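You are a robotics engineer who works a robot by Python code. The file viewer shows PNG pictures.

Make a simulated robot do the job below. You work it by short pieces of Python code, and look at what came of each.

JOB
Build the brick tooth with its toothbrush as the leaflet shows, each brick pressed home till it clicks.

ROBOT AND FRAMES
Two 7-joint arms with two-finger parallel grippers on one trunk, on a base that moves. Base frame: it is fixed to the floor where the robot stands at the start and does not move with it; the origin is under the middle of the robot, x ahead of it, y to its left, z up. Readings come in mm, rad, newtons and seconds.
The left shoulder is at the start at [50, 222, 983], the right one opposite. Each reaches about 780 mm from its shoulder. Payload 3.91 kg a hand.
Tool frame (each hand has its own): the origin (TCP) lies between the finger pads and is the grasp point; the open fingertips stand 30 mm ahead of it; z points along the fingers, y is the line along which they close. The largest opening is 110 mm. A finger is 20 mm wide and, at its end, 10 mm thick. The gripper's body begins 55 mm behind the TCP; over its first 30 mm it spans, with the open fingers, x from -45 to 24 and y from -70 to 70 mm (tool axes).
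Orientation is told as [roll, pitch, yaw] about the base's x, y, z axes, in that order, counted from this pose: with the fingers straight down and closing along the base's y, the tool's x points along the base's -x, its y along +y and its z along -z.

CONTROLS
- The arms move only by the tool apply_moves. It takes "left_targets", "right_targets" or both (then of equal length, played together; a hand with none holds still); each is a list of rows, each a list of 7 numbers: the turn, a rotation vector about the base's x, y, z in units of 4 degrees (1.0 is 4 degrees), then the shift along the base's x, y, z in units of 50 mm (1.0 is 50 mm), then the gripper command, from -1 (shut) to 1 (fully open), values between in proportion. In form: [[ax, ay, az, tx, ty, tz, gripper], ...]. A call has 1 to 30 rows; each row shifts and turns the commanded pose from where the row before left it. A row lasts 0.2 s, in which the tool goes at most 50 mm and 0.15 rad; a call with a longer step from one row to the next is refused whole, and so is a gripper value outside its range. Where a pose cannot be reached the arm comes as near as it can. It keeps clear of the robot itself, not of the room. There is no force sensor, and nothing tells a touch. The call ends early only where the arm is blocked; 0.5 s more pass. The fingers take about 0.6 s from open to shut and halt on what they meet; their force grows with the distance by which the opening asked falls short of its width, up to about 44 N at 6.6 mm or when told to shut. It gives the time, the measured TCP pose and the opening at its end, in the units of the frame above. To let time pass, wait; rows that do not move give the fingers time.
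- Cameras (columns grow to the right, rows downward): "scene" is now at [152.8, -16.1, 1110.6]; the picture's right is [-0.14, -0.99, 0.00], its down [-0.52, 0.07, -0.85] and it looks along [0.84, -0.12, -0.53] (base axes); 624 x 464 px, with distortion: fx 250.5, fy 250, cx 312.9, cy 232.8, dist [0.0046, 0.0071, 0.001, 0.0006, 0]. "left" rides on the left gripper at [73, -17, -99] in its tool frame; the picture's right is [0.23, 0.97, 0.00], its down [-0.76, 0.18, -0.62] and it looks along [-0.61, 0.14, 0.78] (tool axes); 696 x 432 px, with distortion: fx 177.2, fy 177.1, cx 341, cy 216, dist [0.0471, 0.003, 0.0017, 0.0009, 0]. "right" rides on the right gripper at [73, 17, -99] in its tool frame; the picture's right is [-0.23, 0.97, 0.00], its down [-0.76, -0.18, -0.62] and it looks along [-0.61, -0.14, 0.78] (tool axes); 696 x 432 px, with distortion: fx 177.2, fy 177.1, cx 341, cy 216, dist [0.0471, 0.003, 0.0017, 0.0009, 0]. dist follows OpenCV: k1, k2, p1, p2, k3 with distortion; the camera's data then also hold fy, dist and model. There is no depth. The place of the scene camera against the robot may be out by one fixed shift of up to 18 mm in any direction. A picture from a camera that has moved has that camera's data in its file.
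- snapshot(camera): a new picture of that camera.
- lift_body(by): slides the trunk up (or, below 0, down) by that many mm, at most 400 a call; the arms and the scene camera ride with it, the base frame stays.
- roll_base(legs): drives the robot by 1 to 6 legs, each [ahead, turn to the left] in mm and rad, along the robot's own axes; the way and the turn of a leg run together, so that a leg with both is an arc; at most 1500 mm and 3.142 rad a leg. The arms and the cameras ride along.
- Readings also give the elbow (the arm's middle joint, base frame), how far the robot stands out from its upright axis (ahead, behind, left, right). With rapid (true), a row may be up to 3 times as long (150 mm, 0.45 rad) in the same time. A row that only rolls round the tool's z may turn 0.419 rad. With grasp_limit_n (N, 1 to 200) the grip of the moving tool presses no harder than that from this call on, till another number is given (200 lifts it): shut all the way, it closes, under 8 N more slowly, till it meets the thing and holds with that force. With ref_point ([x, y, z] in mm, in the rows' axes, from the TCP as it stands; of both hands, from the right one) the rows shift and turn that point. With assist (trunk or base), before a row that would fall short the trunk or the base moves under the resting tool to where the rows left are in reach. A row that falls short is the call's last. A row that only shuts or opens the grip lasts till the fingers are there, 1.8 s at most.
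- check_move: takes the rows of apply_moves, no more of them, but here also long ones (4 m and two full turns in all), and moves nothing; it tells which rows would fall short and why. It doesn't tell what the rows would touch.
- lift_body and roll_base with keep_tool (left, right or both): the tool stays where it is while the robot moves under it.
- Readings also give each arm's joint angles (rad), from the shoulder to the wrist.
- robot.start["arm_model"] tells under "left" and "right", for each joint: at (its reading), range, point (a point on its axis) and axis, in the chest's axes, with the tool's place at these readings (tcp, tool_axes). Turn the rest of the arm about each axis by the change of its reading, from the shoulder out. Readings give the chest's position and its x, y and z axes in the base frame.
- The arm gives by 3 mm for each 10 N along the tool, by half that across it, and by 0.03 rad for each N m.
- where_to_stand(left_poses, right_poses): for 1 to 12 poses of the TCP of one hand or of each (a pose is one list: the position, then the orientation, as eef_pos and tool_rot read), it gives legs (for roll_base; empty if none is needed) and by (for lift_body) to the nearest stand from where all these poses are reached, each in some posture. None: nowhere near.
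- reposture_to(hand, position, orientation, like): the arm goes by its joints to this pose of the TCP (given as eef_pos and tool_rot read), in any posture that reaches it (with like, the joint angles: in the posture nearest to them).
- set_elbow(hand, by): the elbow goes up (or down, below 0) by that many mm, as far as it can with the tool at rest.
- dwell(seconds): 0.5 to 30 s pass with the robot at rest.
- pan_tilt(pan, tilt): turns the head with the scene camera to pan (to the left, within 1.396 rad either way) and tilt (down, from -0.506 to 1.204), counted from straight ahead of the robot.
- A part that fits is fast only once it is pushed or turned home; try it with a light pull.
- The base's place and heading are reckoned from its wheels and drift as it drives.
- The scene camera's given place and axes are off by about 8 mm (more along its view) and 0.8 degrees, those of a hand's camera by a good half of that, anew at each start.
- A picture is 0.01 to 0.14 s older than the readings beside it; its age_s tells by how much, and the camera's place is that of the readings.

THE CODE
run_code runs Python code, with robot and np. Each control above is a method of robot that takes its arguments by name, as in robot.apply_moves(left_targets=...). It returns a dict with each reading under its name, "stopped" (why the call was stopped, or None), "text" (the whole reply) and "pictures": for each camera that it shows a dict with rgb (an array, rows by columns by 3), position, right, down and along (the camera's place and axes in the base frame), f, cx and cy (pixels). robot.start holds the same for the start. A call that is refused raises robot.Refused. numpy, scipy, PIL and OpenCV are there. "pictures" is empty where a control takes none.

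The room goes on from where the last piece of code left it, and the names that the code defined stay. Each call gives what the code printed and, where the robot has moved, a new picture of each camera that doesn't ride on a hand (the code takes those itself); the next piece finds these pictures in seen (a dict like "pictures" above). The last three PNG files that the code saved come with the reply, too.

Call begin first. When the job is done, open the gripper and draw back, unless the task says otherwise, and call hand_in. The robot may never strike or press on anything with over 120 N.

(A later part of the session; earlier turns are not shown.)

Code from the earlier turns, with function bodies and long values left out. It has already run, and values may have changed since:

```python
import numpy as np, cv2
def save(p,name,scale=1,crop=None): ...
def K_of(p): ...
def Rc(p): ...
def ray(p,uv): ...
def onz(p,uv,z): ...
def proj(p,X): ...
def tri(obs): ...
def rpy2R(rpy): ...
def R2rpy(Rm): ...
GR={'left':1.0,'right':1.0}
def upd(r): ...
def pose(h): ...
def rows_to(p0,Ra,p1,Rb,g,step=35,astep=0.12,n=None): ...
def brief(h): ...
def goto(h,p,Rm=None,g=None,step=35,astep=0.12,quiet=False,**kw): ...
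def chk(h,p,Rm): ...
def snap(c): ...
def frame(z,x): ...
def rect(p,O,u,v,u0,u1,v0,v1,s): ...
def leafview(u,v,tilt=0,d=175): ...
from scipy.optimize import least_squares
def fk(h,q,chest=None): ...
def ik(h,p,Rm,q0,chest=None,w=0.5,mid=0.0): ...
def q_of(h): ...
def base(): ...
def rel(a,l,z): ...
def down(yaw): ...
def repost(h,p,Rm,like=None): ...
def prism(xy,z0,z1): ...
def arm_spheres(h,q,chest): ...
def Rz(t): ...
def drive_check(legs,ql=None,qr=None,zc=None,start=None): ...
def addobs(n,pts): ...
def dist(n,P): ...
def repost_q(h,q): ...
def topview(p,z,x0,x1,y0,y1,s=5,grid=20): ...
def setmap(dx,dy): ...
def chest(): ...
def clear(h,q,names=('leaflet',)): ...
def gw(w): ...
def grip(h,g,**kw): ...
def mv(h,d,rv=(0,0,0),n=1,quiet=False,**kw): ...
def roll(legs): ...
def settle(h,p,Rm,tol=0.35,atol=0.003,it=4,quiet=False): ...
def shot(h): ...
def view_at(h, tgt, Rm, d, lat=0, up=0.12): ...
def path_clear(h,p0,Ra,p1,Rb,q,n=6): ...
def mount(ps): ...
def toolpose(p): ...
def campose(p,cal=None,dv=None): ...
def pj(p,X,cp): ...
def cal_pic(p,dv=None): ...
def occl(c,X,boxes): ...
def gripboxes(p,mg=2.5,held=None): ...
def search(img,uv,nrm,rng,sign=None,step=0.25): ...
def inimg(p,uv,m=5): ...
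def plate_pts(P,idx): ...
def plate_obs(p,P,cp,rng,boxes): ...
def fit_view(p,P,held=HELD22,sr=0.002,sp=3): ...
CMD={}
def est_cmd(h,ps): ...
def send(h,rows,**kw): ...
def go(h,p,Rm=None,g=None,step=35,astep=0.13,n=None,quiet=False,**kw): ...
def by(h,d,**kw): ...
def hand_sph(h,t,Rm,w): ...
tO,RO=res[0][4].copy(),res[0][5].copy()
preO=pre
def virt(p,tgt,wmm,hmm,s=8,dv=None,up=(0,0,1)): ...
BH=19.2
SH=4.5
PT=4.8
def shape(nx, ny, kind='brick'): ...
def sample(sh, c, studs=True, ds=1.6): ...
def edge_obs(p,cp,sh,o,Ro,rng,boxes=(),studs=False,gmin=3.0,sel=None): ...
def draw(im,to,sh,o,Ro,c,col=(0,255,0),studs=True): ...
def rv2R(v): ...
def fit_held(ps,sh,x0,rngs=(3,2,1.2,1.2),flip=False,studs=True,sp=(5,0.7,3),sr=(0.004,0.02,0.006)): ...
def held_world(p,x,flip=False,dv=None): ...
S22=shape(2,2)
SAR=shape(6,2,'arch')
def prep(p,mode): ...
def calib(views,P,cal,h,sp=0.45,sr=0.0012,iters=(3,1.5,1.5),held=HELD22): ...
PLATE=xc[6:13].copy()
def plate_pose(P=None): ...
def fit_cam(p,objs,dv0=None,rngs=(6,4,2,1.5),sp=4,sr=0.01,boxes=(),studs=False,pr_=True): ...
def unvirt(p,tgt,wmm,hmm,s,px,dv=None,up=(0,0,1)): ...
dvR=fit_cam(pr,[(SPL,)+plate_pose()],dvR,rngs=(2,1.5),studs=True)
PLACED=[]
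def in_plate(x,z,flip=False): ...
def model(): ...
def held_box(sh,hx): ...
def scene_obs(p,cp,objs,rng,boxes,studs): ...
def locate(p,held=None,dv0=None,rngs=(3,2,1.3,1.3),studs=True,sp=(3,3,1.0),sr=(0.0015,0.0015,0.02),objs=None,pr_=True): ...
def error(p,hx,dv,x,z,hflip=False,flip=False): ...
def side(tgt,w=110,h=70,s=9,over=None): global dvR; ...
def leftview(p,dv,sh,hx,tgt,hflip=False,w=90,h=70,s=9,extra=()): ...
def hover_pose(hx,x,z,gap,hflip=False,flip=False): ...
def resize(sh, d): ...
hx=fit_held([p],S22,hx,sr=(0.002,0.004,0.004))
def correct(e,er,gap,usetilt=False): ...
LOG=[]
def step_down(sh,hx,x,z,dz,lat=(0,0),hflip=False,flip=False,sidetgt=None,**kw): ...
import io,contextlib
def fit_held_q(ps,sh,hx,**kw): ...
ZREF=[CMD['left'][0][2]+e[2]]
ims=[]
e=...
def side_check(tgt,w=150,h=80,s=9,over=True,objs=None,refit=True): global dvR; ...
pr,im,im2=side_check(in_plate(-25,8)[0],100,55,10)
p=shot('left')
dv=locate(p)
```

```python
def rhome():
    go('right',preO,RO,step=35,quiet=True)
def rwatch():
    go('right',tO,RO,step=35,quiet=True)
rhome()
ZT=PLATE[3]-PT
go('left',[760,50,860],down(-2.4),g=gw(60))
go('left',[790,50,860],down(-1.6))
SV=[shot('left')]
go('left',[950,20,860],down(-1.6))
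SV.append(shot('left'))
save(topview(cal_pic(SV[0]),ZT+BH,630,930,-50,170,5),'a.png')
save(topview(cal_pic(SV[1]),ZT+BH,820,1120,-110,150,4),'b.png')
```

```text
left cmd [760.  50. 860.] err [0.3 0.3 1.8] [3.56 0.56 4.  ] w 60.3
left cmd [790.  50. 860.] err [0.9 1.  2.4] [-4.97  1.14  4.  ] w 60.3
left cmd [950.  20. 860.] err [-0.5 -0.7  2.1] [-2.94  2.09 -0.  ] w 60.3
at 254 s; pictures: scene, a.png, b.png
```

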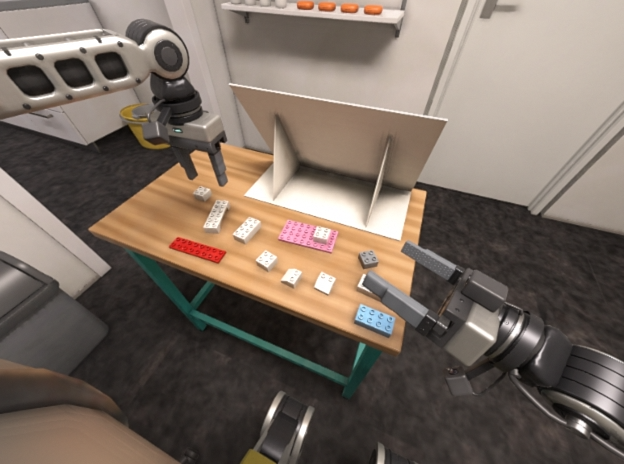

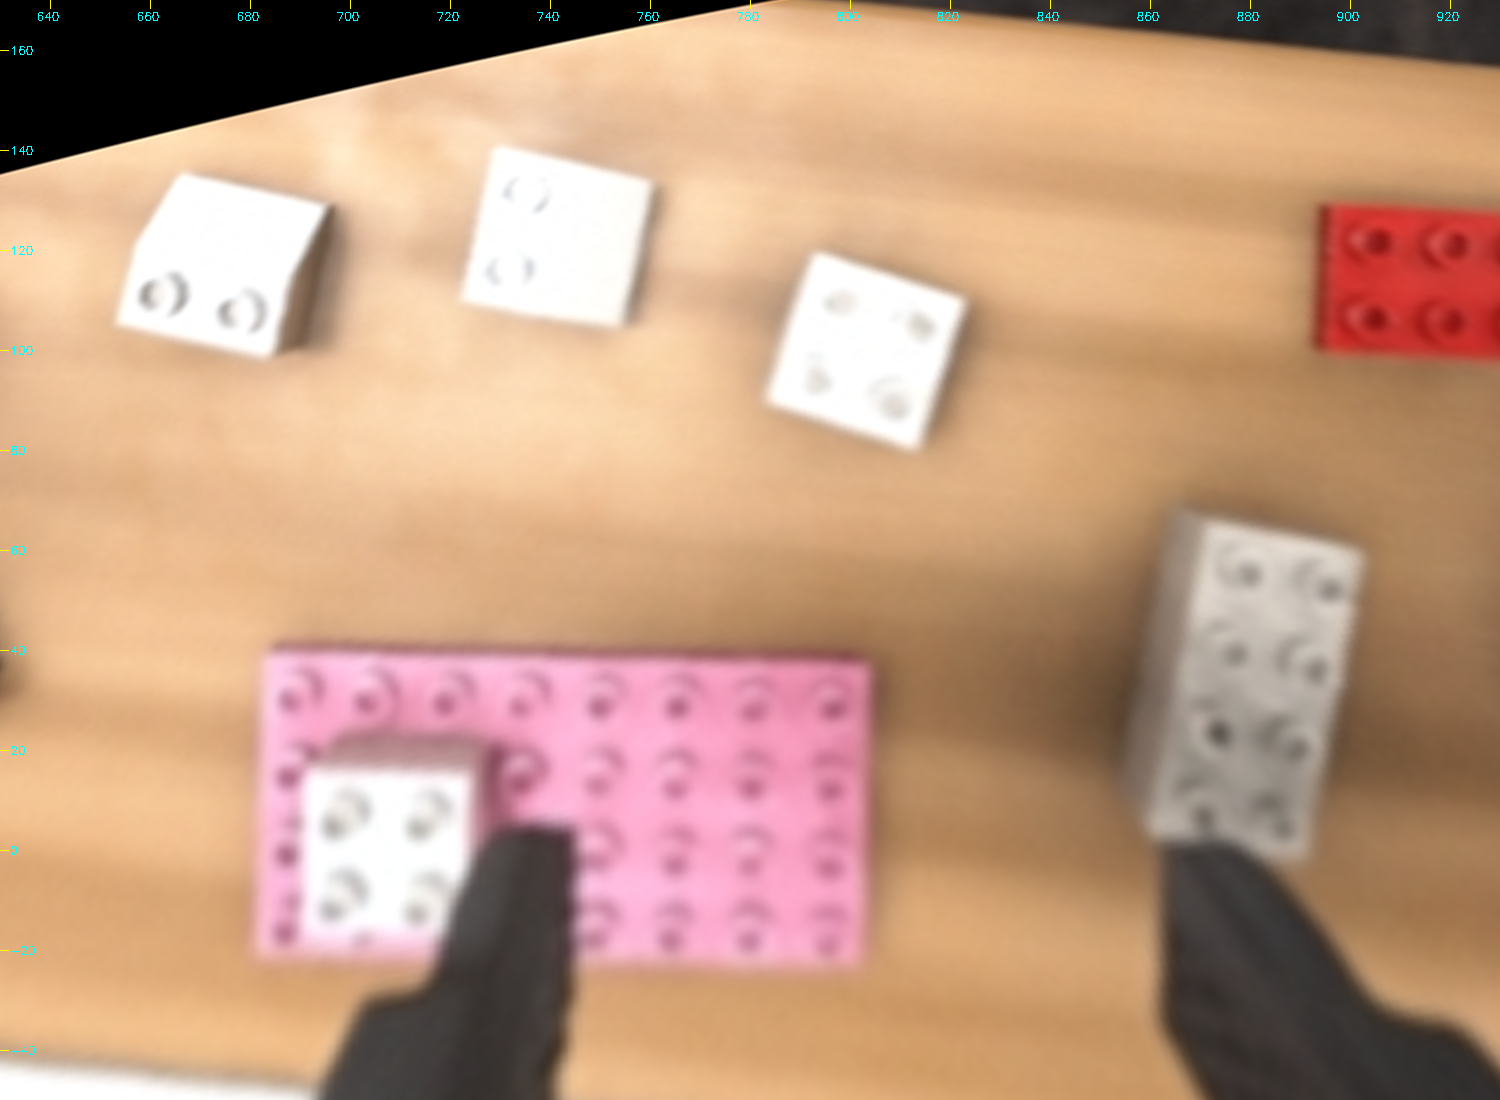

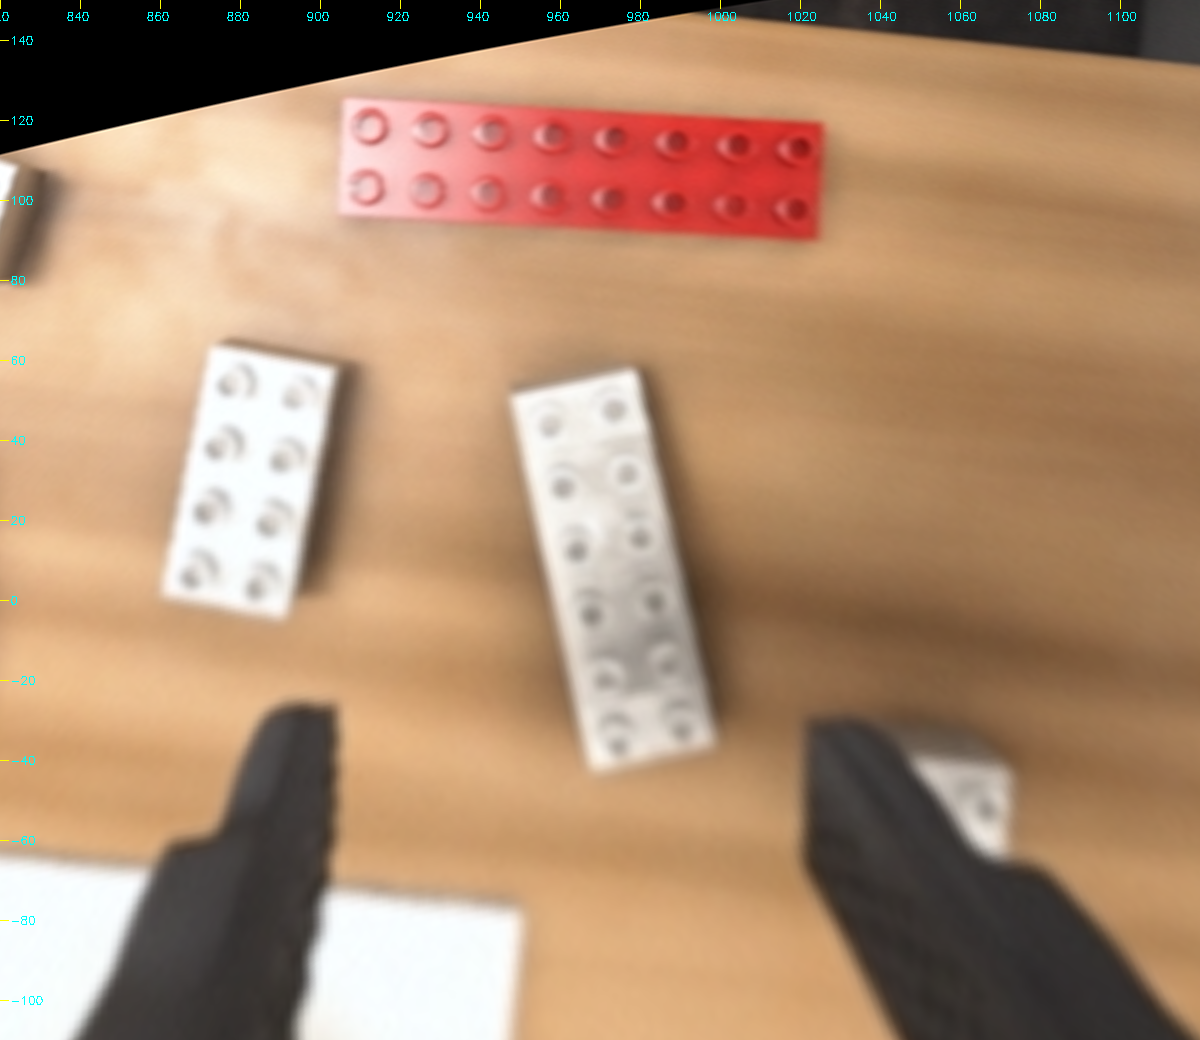

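```python
CMD['left']=(CMD['left'][0]+[0,0.4,1.4],CMD['left'][1])
LOOSE=dict(w22=[803.5,100,-0.30],slopeB=[741,123,-0.22],slopeA=[672,117,1.36],w24b=[882.5,30,1.38],arch=[973,8,1.78],red=[966,110,-0.055],wfar=[1058,-56,-0.13],w24=[573,97,-0.2],blue=[567,162,-0.135],grey=[595,30,0.6])
def fit_loose(p,sh,g,rngs=(5,3,2,1.3),studs=True,pr_=True):
    x=np.array([g[0],g[1],ZT,g[2]],float);cp=campose(p);x0=x.copy()
    for rng in rngs:
        X,uv,n,w=edge_obs(p,cp,sh,x[:3],Rz(x[3]),rng,gripboxes(p,2),studs and rng<3,sel=lambda X:X[:,2]>0.5)
        s=least_squares(lambda x:np.r_[((pj(p,X@Rz(x[3]).T+x[:3],cp)-uv)*n).sum(1)*w/0.4,(x-x0)/[8,8,0.5,0.2]],x,loss='soft_l1',x_scale='jac');x=s.x
    if pr_: print('loose',x[:3],round(x[3],4),'n',len(X),'rms',round(np.sqrt(np.mean(s.fun[:-4]**2))*0.4,2))
    return x
def wrap(a): return (a+np.pi)%(2*np.pi)-np.pi
def yaw_to(yaw,p,step=35):
    # turn through the side that keeps joint 7 in range: yaws are taken in (-4.7, 0.3)
    p0,Ra=CMD['left'];y0=R2rpy(Ra)[2];f=lambda a:(a+4.9)%(2*np.pi)-4.9
    y0,y1=f(y0),f(yaw)
    if abs(y1-y0)>2.5: go('left',(p0+np.array(p))/2,down((y0+y1)/2),step=step,quiet=True)
    return go('left',p,down(yaw),step=step)
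def pick_hover(name,sh,face,h=40,open_=None,back=6):
    # face: the brick's own +x axis as turned for the grasp (tool x is laid along it)
    g=LOOSE[name];th=g[2]+face;yaw=th+np.pi
    GR['left']=gw(2*sh['b']+22 if open_ is None else open_)
    p0=CMD['left'][0];zs=max(p0[2],850)
    if p0[2]<zs-1: go('left',[p0[0],p0[1],zs],quiet=True)
    yaw_to(yaw,[g[0],g[1],zs])
    go('left',[g[0],g[1],ZT+36+h],down(yaw),step=25,quiet=True)
    p=shot('left');x=fit_loose(p,sh,g);LOOSE[name]=[x[0],x[1],x[3]]
    im,to=virt(p,x[:3]+[0,0,10],max(70,2*sh['b']+40),2*sh['a']+40,7 if sh['a']>35 else 9,up=-toolpose(p)[1][:,0]);draw(im,to,sh,x[:3],Rz(x[3]),campose(p)[0])
    print('q',q_of('left'),clear('left',q_of('left')))
    return p,x,im
p,x,im=pick_hover('w22',S22,np.pi/2);save(im,'a.png')
```

```text
left cmd [803.5 100.  861.4] err [-1.1  1.6 -1.4] [-5.74  1.76  5.8 ] w 53.4
loose [803.43  99.58 699.91] -0.315 n 94 rms 0.18
q [ 1.23  1.12 -1.52  2.07  1.31 -1.42  0.8 ] {'leaflet': (151, 13)}
at 257 s; pictures: scene, a.png
```

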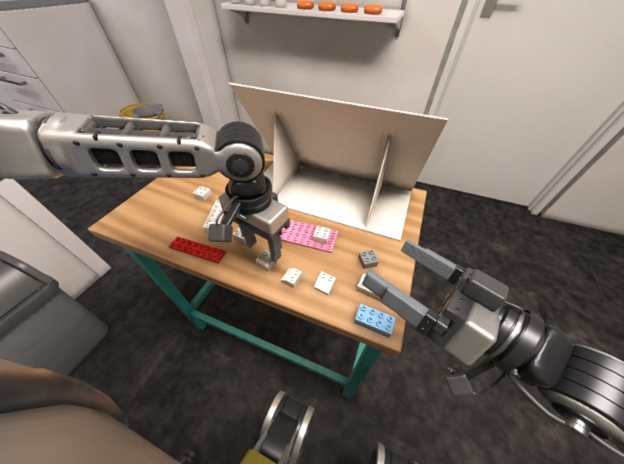

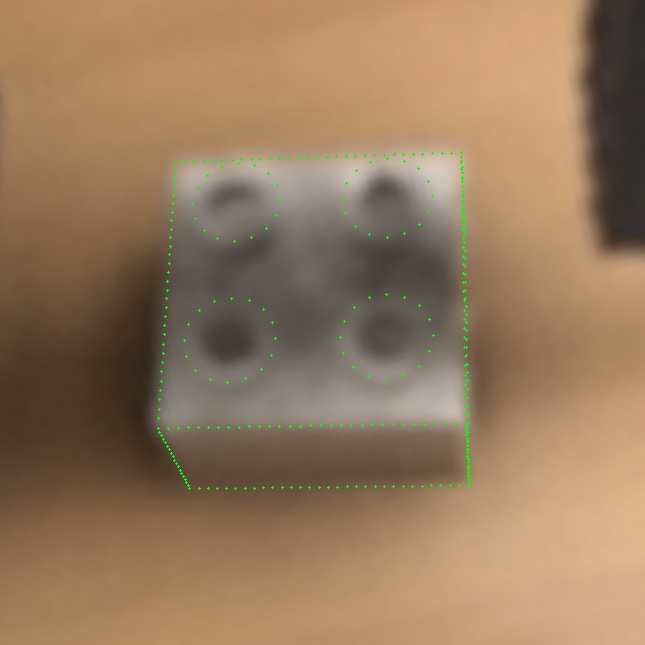

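```python
def pick_grasp(name,sh,face,p,x,tipz=7.5,xoff=0.0,hflip=False):
    t,Rt=toolpose(p);yaw=x[3]+face+np.pi;Rm=down(yaw)
    tgt=np.array([x[0],x[1],0])+Rm[:,0]*xoff+(CMD['left'][0]-t)*[1,1,0]+Rm[:,1]*-0.3;tgt[2]=ZT+30+tipz
    go('left',tgt+[0,0,22],Rm,step=10,quiet=True)
    go('left',tgt,Rm,step=6,quiet=True)
    p=shot('left');x=fit_loose(p,sh,[x[0],x[1],x[3]],rngs=(3,2,1.3));t,Rt=toolpose(p);loc=Rt.T@(x[:3]-t);print('brick in tool',loc,'yaw err',round(wrap(x[3]+face+np.pi-R2rpy(Rt)[2]),4))
    assert abs(loc[1])<2.5 and abs(loc[0]+xoff)<2.5
    go('left',CMD['left'][0],g=-1,n=1,grasp_limit_n=200)
    pa=shot('left')
    by('left',[0,0,10],step=5,quiet=True);by('left',[0,0,40],step=15,quiet=True)
    pb=shot('left');x0=np.array([loc[0],0.3,tipz+30,0,0,0])
    fit_held([pa],sh,x0,flip=hflip,sp=(2,0.3,0.6),sr=(0.002,0.004,0.004))
    hx=fit_held([pb],sh,x0,flip=hflip,sp=(2,0.3,0.6),sr=(0.002,0.004,0.004))
    o,Ro=held_world(pb,hx,hflip);im,to=virt(pb,o+[0,0,10],70,2*sh['a']+35,7 if sh['a']>35 else 10,up=-toolpose(pb)[1][:,0]);draw(im,to,sh,o,Ro,campose(pb)[0])
    return hx,[pa,pb],im
hx,HP,im=pick_grasp('w22',S22,np.pi/2,p,x);save(im,'a.png')
```

```text
loose [803.56  99.75 700.43] -0.3241 n 91 rms 0.22
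brick in tool [ 1.07  0.92 38.33] yaw err -0.0121
left cmd [802.89  98.97 738.  ] err [0.31 1.23 0.2 ] [-2.85  0.92  3.75] w 30.5
held [ 1.04 -0.07 38.  ] [-0.38  0.28  2.64] sd [0.28 0.17 0.59] [2.03 3.47 4.39] n 79 rms 0.2268167960737097
held [ 1.05 -0.11 37.5 ] [-0.16 -1.79 -0.19] sd [0.21 0.14 0.46] [1.96 3.55 3.25] n 86 rms 0.1758960853013306
at 263 s; pictures: scene, a.png
```

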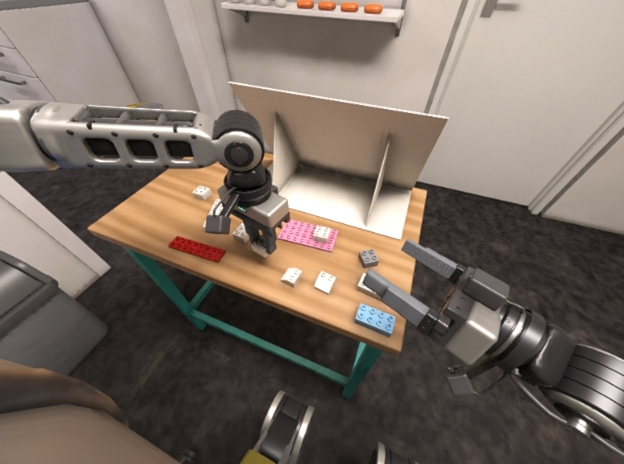

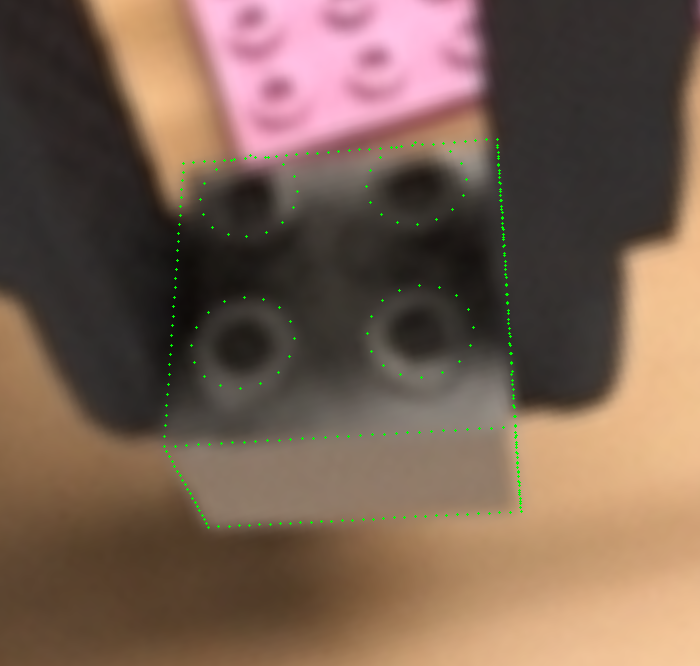

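```python
def relocate_plate(p,dv):
    # fold a seen shift of the plate into PLATE when it is beyond the readings' noise
    t,Rt=toolpose(p);Rd=rv2R([0,0,dv[5]]);o=np.r_[PLATE[:2],t[2]]
    o2=t+Rd.T@(o-t-np.r_[dv[:2],0]);PLATE[0],PLATE[1]=o2[0],o2[1];PLATE[2]-=dv[5];print('plate now',PLATE[:2],round(PLATE[2],4))
def approach(sh,hx,x,z,hflip=False,flip=False,final=1.5,watch=True,HP=()):
    t1,R1=hover_pose(hx*[1,1,1,0,0,1],x,z,SH+5,hflip,flip);p0=CMD['left'][0]
    top=max([zz+s['h'] for s,_,zz,_ in PLACED]+[0])+PLATE[3]+SH
    zs=max(top+hx[2]+25,t1[2]+25,800)
    if p0[2]<zs: go('left',[p0[0],p0[1],zs],quiet=True)
    zs=max(zs,min(p0[2],860))
    yaw_to(R2rpy(R1)[2],[t1[0],t1[1],zs]);print('q',q_of('left'),clear('left',q_of('left')))
    if watch: rwatch()
    go('left',t1+[0,0,15],R1,step=15,quiet=True)
    pa=shot('left');dv=locate(pa,held_box(sh,hx),rngs=(4,3,2,1.3));e,er=error(pa,hx,dv,x,z,hflip,flip);print('err',e,er*1000)
    assert np.abs(e[:2]).max()<4
    correct(e,er,SH+5)
    p=shot('left');hx=fit_held(list(HP)+[pa,p],sh,hx,flip=hflip,sp=(1,0.3,0.5),sr=(0.002,0.004,0.004))
    dv=locate(p,held_box(sh,hx));e,er=error(p,hx,dv,x,z,hflip,flip);print('err',e,er*1000)
    correct(e*[0.8,0.8,1],er,SH+final,True)
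    p=shot('left');dv=locate(p,held_box(sh,hx));e,er=error(p,hx,dv,x,z,hflip,flip);print('err',e,er*1000)
    ZREF[0]=CMD['left'][0][2]+e[2]
    show(p,dv,sh,hx,x,z,hflip,watch)
    return hx,e,er
def show(p,dv,sh,hx,x,z,hflip=False,watch=True):
    hw=held_world(p,hx,hflip,dv)
    if watch:
        pr,im,im2=side_check(in_plate(x*0.4,z+3)[0],160,max(75,z+55),8,objs=model());_,to=virt(pr,in_plate(x*0.4,z+3)[0],160,max(75,z+55),8,dv=dvR)
        draw(im2,to,sh,*hw,campose(pr,dv=dvR)[0],col=(255,0,0),studs=False);save(im2,'a.png')
    im,to=virt(p,in_plate(x+15,z+5)[0],100,2*sh['a']+70,7,dv=dv,up=(-1,0,0));c=campose(p,dv=dv)[0]
    im2=im.copy();draw(im2,to,sh,*hw,c,studs=False)
    for ob in model(): draw(im2,to,*ob,c,col=(255,255,0),studs=ob[1][2]+ob[0]['h']>in_plate(0,z)[0][2]-1)
    save(np.hstack([im,im2]),'b.png')
hx,e,er=approach(S22,hx,32,0,HP=HP[1:])
```

```text
left cmd [772.78  -0.46 800.  ] err [ 0.32 -0.64 -0.3 ] [ 3.98 -1.09  5.02] w 30.5
q [ 1.41  0.84 -1.57  1.64  1.46 -1.46 -0.66] {'leaflet': (19, 16)}
loc dv [-0.24 -0.09 -0.32] [-0.55 -0.6  -1.99] sd [0.13 0.11 0.22] n 223 rms 0.31
err [  0.17   0.58 -23.59] [-2.62 -3.1  -1.97]
held [ 0.64  0.13 38.46] [-0.2   1.02  0.04] sd [0.21 0.12 0.45] [1.94 3.48 3.03] n 276 rms 0.1903266905032423
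loc dv [-0.3  -0.25 -0.73] [-0.13 -1.5  -6.15] sd [0.13 0.09 0.22] n 174 rms 0.31
err [ 0.8  -0.19 -8.64] [-3.9   1.21  1.63]
loc dv [ 0.05  0.07 -0.4 ] [-0.06  0.15 -5.71] sd [0.14 0.09 0.31] n 157 rms 0.3
err [-0.41 -0.39 -7.16] [-3.54  1.5   1.73]
cam dv [ 13.11 -33.54 -23.19] [-46.28   3.96 -26.03] n 219 rms 0.2519081715151768
at 272 s; pictures: scene, a.png, b.png
```

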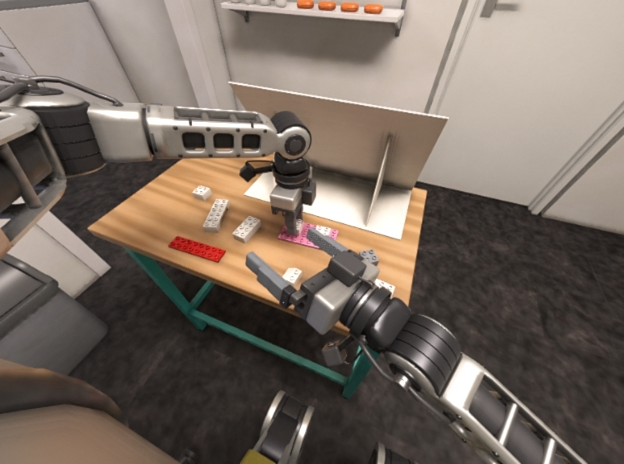

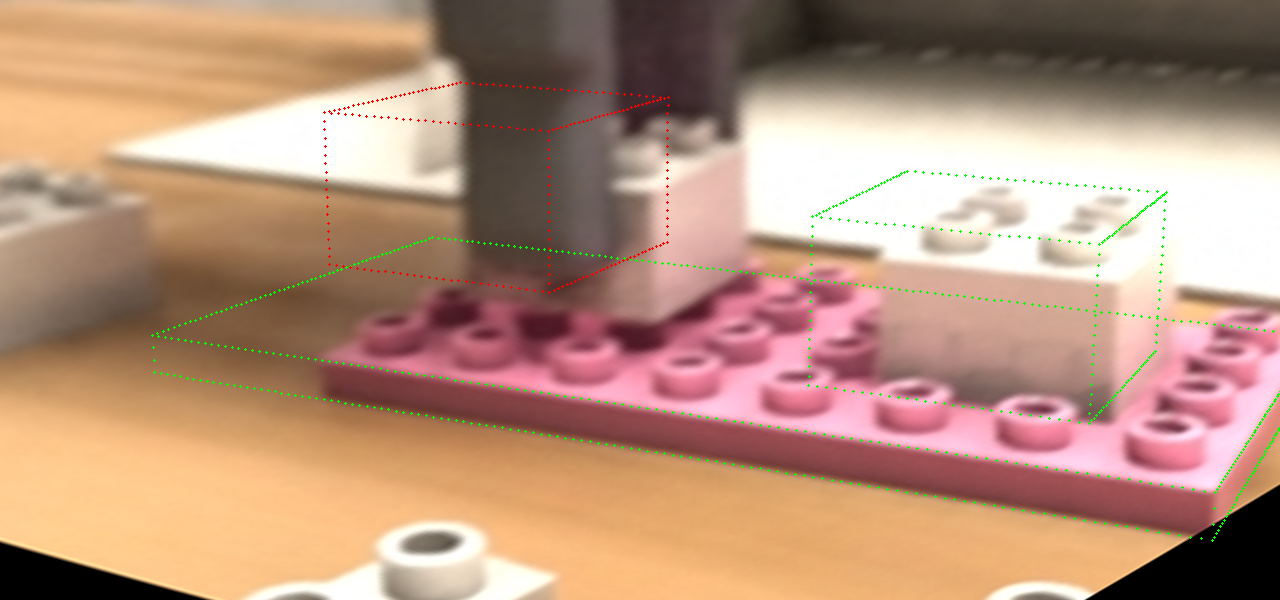

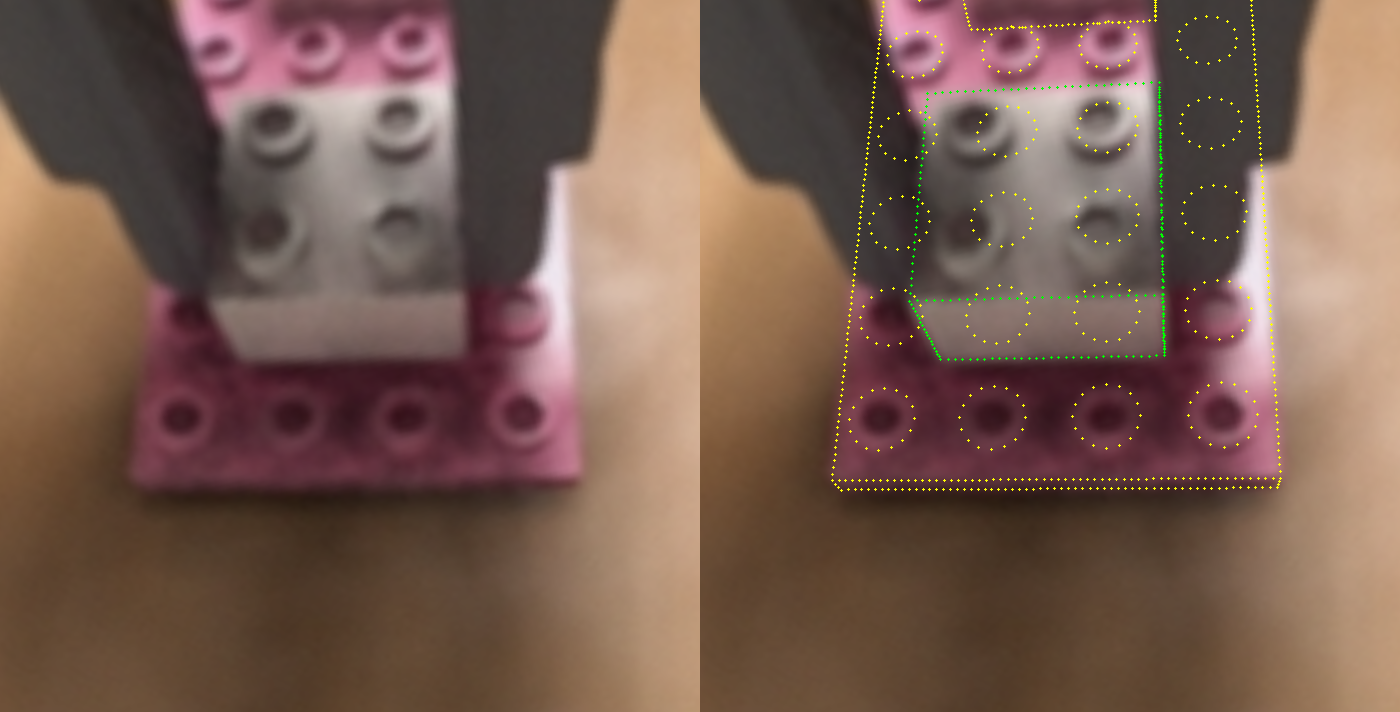

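```python
pr0=side(in_plate(0,0)[0])[0]
dvs=np.array([2.47,1.63,-2.24,3.85e-3,-8.22e-3,-2.72e-3])
def as_fixed(p,cp):
    q={k:v for k,v in p.items() if k not in('hand',)};q.update(position=cp[0].copy(),right=cp[1][:,0],down=cp[1][:,1],along=cp[1][:,2]);return q
_campose=campose
def campose(p,cal=None,dv=None):
    if 'hand' in p: return _campose(p,cal,dv)
    c,Rm=np.array(p['position'],float),Rc(p)
    if dv is None: return c,Rm
    # turn about the plate, so that shift and turn part cleanly
    o=np.array([742,0,720.]);Rd=rv2R(dv[3:]);return o+Rd@(c-o)+dv[:3],Rd@Rm
cpR=_campose(pr0,dv=dvs)
def fit_side(pr,objs,sp=0.8,sr=0.003,rngs=(3,2,1.3),boxes=(),studs=True):
    dv=np.zeros(6)
    for rng in rngs:
        X,uv,n,w=scene_obs(pr,campose(pr,dv=dv),objs,rng,boxes,studs)
        s=least_squares(lambda d:np.r_[((pj(pr,X,campose(pr,dv=d))-uv)*n).sum(1)*w/0.8,d[:3]/sp,d[3:]/sr],dv,loss='cauchy',x_scale='jac');dv=s.x
    print('side dv',dv[:3],dv[3:]*1000,'n',len(X),'rms',round(np.sqrt(np.mean(s.fun[:-6]**2))*0.8,2));return dv
q=as_fixed(pr0,cpR);pL=shot('left')
d=fit_side(q,model(),sp=2,sr=0.005,boxes=gripboxes(pL,2,held_box(S22,hx)));cpR=campose(q,dv=d)
def sidepic(objs=None,refit=True,held=None,pL=None):
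    pr=as_fixed(shot('right'),cpR)
    if refit:
        bx=gripboxes(pL,2,held) if pL is not None else ()
        pr=as_fixed(pr,campose(pr,dv=fit_side(pr,model() if objs is None else objs,boxes=bx)))
    return pr
def sideim(pr,tgt,w,h,s,objs=(),red=()):
    im,to=virt(pr,tgt,w,h,s)
    for ob in objs: draw(im,to,*ob,pr['position'],studs=False)
    for ob in red: draw(im,to,*ob,pr['position'],col=(255,0,0),studs=False)
    return im
def show(p,dv,sh,hx,x,z,hflip=False,watch=True):
    hw=held_world(p,hx,hflip,dv)
    if watch:
        pr=sidepic(held=held_box(sh,hx),pL=p);save(sideim(pr,in_plate(0,z*0.6+5)[0],160,max(75,z+55),8,model(),[(sh,)+hw]),'a.png')
    im,to=virt(p,in_plate(x+15,z+5)[0],100,2*sh['a']+70,7,dv=dv,up=(-1,0,0));c=campose(p,dv=dv)[0]
    im2=im.copy();draw(im2,to,sh,*hw,c,studs=False)
    for ob in model(): draw(im2,to,*ob,c,col=(255,255,0),studs=ob[1][2]+ob[0]['h']>in_plate(0,z)[0][2]-1)
    save(np.hstack([im,im2]),'b.png')
dv=locate(pL,held_box(S22,hx));e,er=error(pL,hx,dv,32,0);print(e,er*1000)
show(pL,dv,S22,hx,32,0)
```

```text
side dv [-0.   -1.33  0.02] [-2.91  2.74 -0.58] n 405 rms 0.28
loc dv [-0.03  0.08 -0.48] [-0.03  0.27 -4.85] sd [0.14 0.09 0.31] n 161 rms 0.32
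[-0.31 -0.36 -7.13] [-3.49  1.27  0.94]
side dv [-0.02 -0.13 -0.03] [-0.34 -0.15 -0.41] n 409 rms 0.27
at 274 s; pictures: scene, a.png, b.png
```

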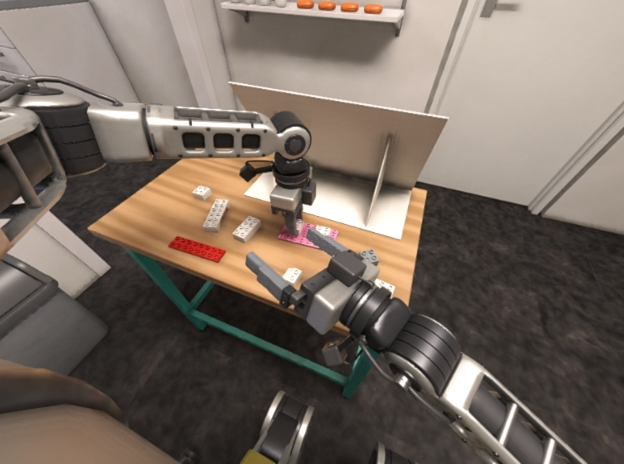

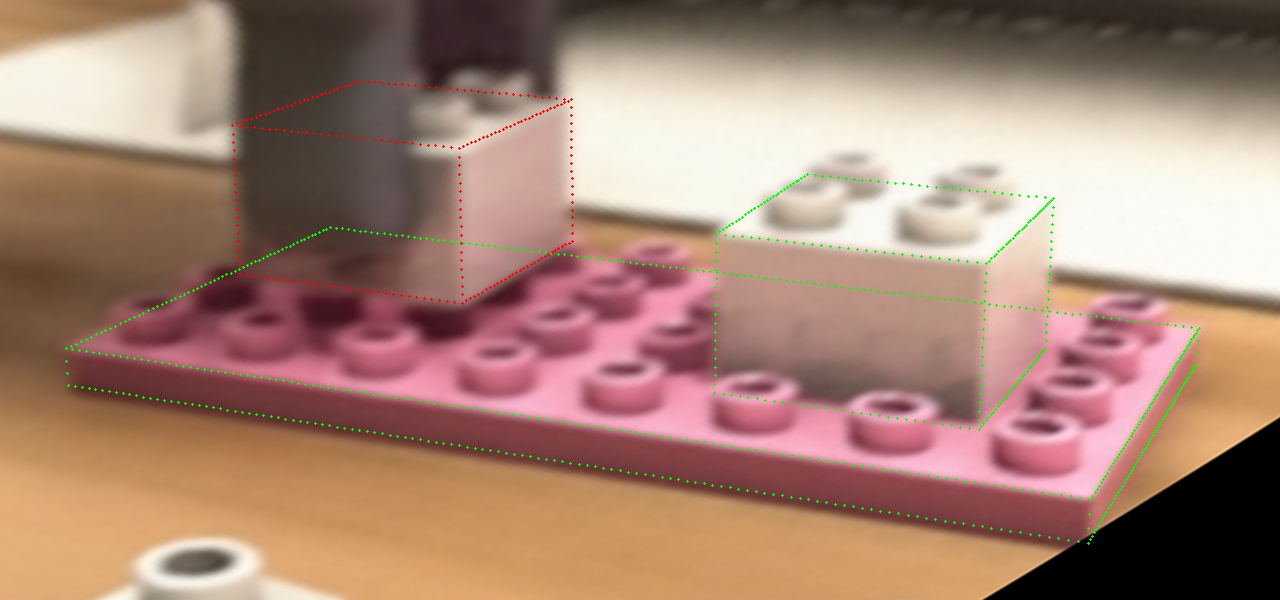

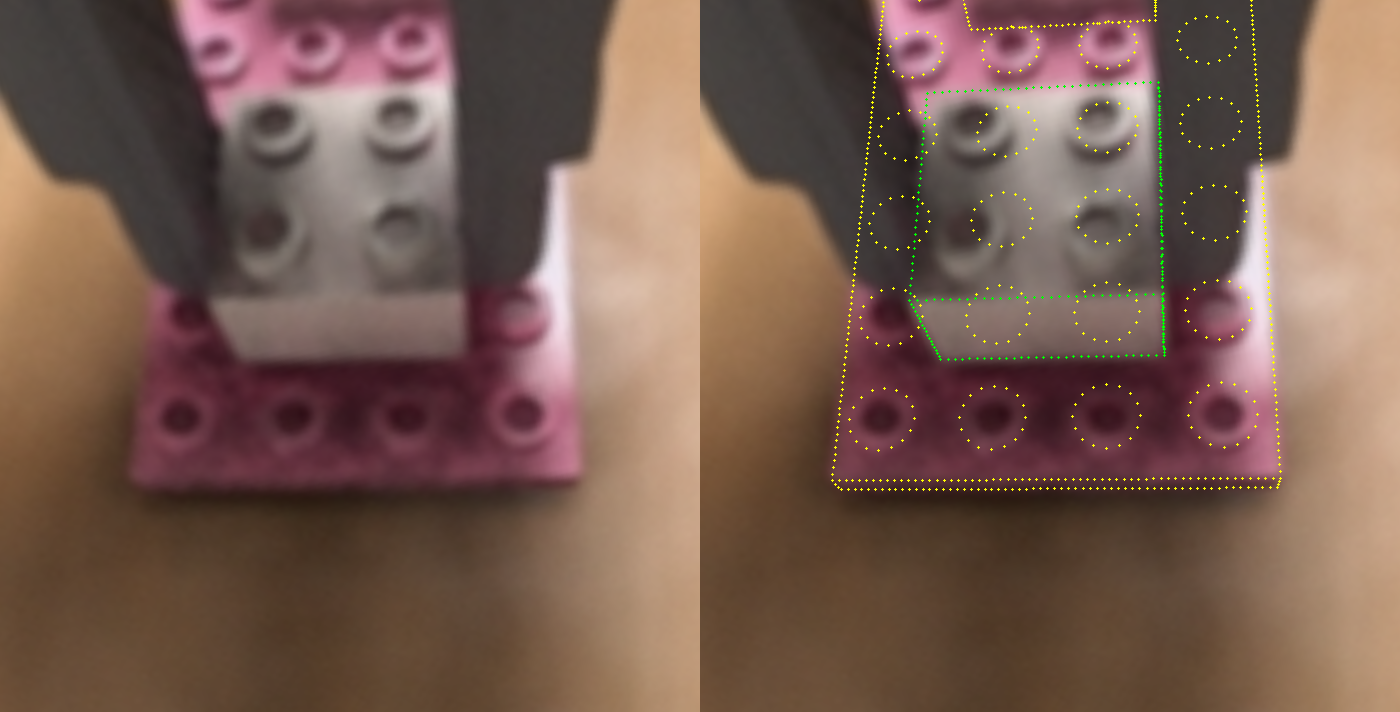

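```python
def step_down(sh,hx,x,z,dz,lat=(0,0),hflip=False,flip=False):
    by('left',[lat[0],lat[1],-dz],step=1.5,quiet=True)
    upd(robot.dwell(seconds=0.5))
    p=shot('left');dv=locate(p,held_box(sh,hx),pr_=False,sp=(3,3,1),sr=(0.003,0.003,0.02));h2=fit_held_q([p],sh,hx,hflip)
    e,er=error(p,hx,dv,x,z,hflip,flip);over=ZREF[0]-CMD['left'][0][2]
    print('cmd below seat %.1f'%over,'gap %.2f'%-e[2],'F~%.0f'%((over-e[2])/0.3),'lat',e[:2],'rot',er*1000,'slip',h2[:3]-hx[:3],'%.0f'%((h2[4]-hx[4])*1000),'dv',dv[:3],'w',p['w'])
    LOG.append((p,dv,h2));return p,dv,h2,e
def fit_held_q(ps,sh,hx,flip=False):
    with contextlib.redirect_stdout(io.StringIO()): return fit_held(ps,sh,hx,sr=(0.002,0.01,0.004),sp=(0.5,0.3,1.0),flip=flip)
def press(sh,hx,x,z,overs,lat=(0,0),hflip=False,flip=False,w=90,h=50,s=6):
    ims=[];pr=sidepic(held=held_box(sh,hx),pL=shot('left'));cp=campose(pr)
    for i,ov in enumerate(overs):
        dz=ov-(ZREF[0]-CMD['left'][0][2])
        out=step_down(sh,hx,x,z,dz,lat if i==0 else (0,0),hflip,flip)
        im=sideim(as_fixed(snap('right'),cp),in_plate(x,z+8)[0],w,h,s);cv2.putText(im,'%.1f'%ov,(5,18),0,0.6,(0,0,255),2);ims.append(im)
    k=3 if w*s<=560 else 2
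    while len(ims)%k: ims.append(ims[0]*0)
    save(np.vstack([np.hstack(ims[i:i+k]) for i in range(0,len(ims),k)]),'a.png');return out
p,dv,h2,e=press(S22,hx,32,0,[-4.8,-2.5,0.5,3,6,9.5],lat=e[:2]*0.7)
```

```text
side dv [0.02 0.01 0.06] [-0.62  0.76 -1.09] n 409 rms 0.31
cmd below seat -4.8 gap 4.57 F~-1 lat [ 0.27 -0.2 ] rot [-3.12 -0.61  3.41] slip [-0.16  0.1   0.21] -0 dv [-0.51 -0.28  0.72] w 30.5
cmd below seat -2.5 gap 4.05 F~5 lat [ 0.22 -0.23] rot [-2.68 -0.64  4.11] slip [-0.2   0.09  0.25] -1 dv [-0.56 -0.18  0.15] w 30.5
cmd below seat 0.5 gap 3.92 F~15 lat [ 0.18 -0.18] rot [-0.99 -0.28  3.45] slip [-0.25  0.06  0.39] -1 dv [-0.63  0.43  0.06] w 30.5
cmd below seat 3.0 gap 1.86 F~16 lat [ 0.24 -0.17] rot [-1.39  1.4   2.24] slip [-0.19  0.08  0.21] -1 dv [-0.93 -0.29 -0.05] w 30.5
cmd below seat 6.0 gap 0.98 F~23 lat [ 0.24 -0.16] rot [-0.73 -1.95  2.55] slip [-0.3   0.14  0.44] -3 dv [-0.58  0.82 -0.17] w 30.5
cmd below seat 9.5 gap 1.04 F~35 lat [ 0.18 -0.11] rot [-0.91 -1.57  1.69] slip [-0.4   0.16  0.6 ] -2 dv [-0.44  0.92 -0.11] w 30.5
at 285 s; pictures: scene, a.png
```

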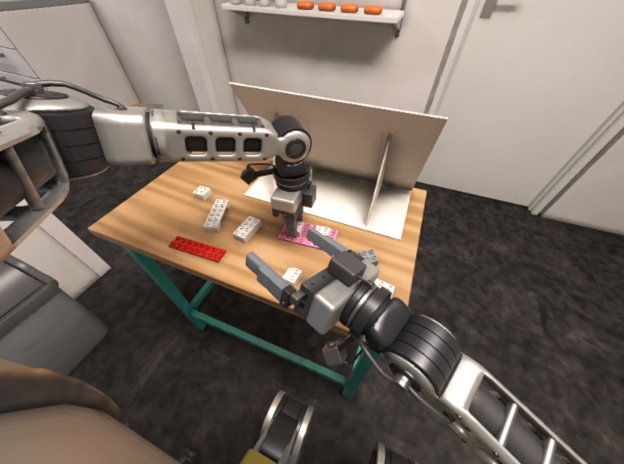

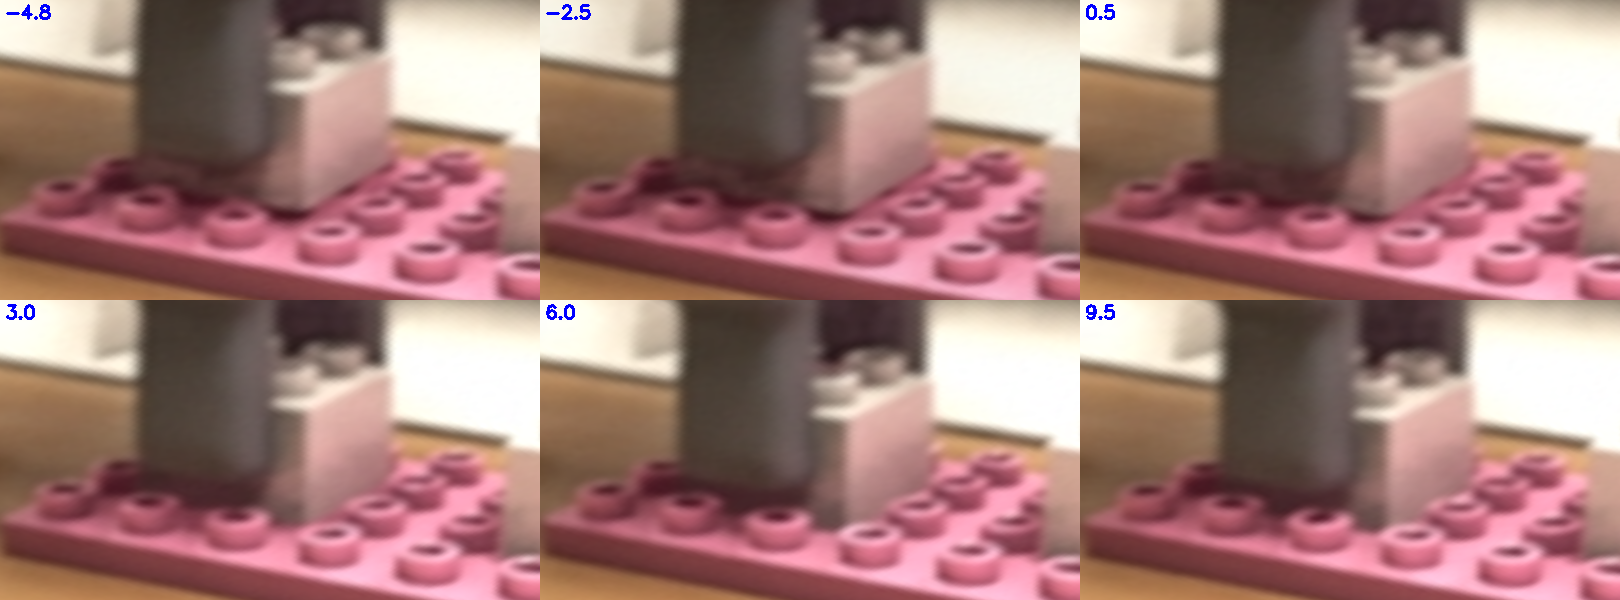

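```python
pr=sidepic(held=held_box(S22,hx),pL=p);cp=campose(pr)
zneutral=ZREF[0]+1.0
go('left',[*CMD['left'][0][:2],zneutral],step=2.5)
a=as_fixed(shot('right'),cp)
by('left',[0,0,2.5],step=1)
b=as_fixed(shot('right'),cp)
pl=shot('left');dv=locate(pl,held_box(S22,hx),sp=(3,3,3));print(error(pl,hx,dv,32,0))
by('left',[0,0,-2.5],step=1)
save(np.vstack([sideim(q,in_plate(0,5)[0],160,55,8,model()[:1]) for q in(a,b)]),'a.png')
```

```text
side dv [-0.47  0.83  0.9 ] [-1.71 -0.09 -2.13] n 405 rms 0.29
left cmd [773.37  -0.27 744.41] err [ 0.43 -1.03  0.39] [ 5.88 -2.24  5.35] w 30.5
left cmd [773.37  -0.27 746.91] err [ 0.23 -1.03  1.89] [ 7.88 -2.29  5.35] w 30.5
loc dv [-1.27  0.05 -3.54] [-0.13  0.54 -1.07] sd [0.13 0.09 0.26] n 163 rms 0.48
(array([ 0.76, -0.04, -0.93]), array([-0.,  0., -0.]))
left cmd [773.37  -0.27 744.41] err [-0.87 -1.03  0.89] [ 7.88 -2.3   3.35] w 30.5
at 290 s; pictures: scene, a.png
```

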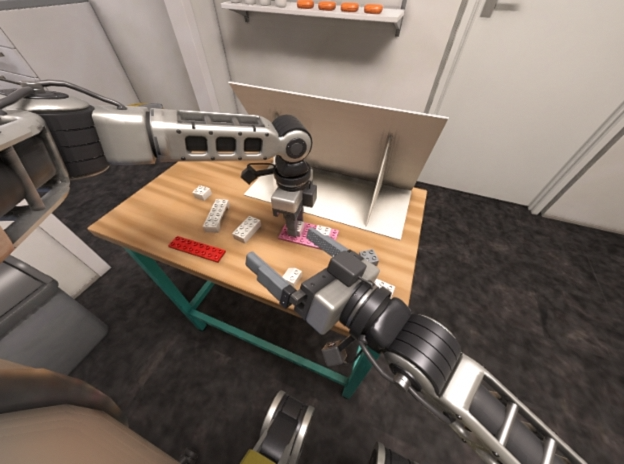

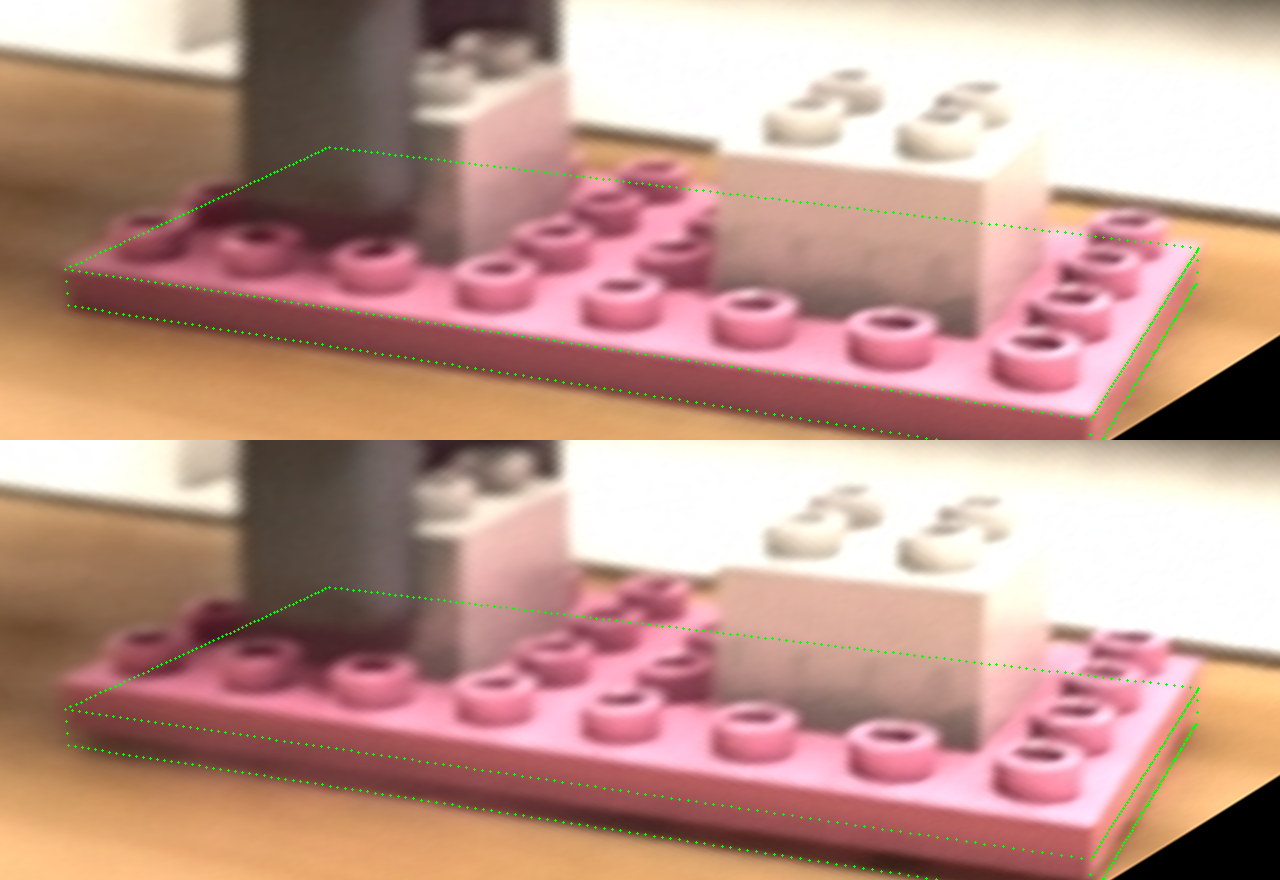

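```python
def release(sh,x,z,flip=False,up=50,w=None):
    go('left',CMD['left'][0],g=gw(2*sh['b']+14 if w is None else w),n=1,quiet=True)
    by('left',[0,0,15],step=6,quiet=True);by('left',[0,0,up-15],step=20,quiet=True)
    PLACED.append((sh,x,z,flip))
def check(h=None):
    p=shot('left');dv=locate(p,rngs=(4,3,2,1.3))
    if np.abs(dv[:2]).max()>1.2 or abs(dv[5])>0.006: relocate_plate(p,dv)
    pr=sidepic();z=max(zz+s['h'] for s,_,zz,_ in PLACED);h=max(65,z+42);s=8 if h<80 else 7
    a=sideim(pr,in_plate(0,z*0.5)[0],165,h,s);b=sideim(pr,in_plate(0,z*0.5)[0],165,h,s,model())
    if h<75: save(np.vstack([a,b]),'a.png')
    else: save(a,'a.png');save(b,'c.png')
    return p,pr
by('left',[0,0,-1.0],n=1)
release(S22,32,0);p,pr=check()
rhome()
p,x,im=pick_hover('arch',SAR,0);save(im,'b.png')
```

```text
left cmd [773.37  -0.27 743.41] err [0.63 0.27 1.89] [ 5.88 -2.25  3.35] w 30.5
loc dv [-0.47 -0.01 -0.69] [-0.9  -2.02 -1.98] sd [0.16 0.15 0.2 ] n 533 rms 0.28
side dv [ 0.01  0.21 -0.12] [-0.75 -0.21 -1.11] n 509 rms 0.29
left cmd [973.   8. 850.] err [-0.4  1.8  0. ] [-7.55  6.56  4.57] w 53.4
loose [974.07   8.65 698.82] 1.7816 n 284 rms 0.22
q [ 1.23  1.24 -1.45  1.51  1.47 -1.35  0.61] {'leaflet': (74, 14)}
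at 301 s; pictures: scene, a.png, b.png
```

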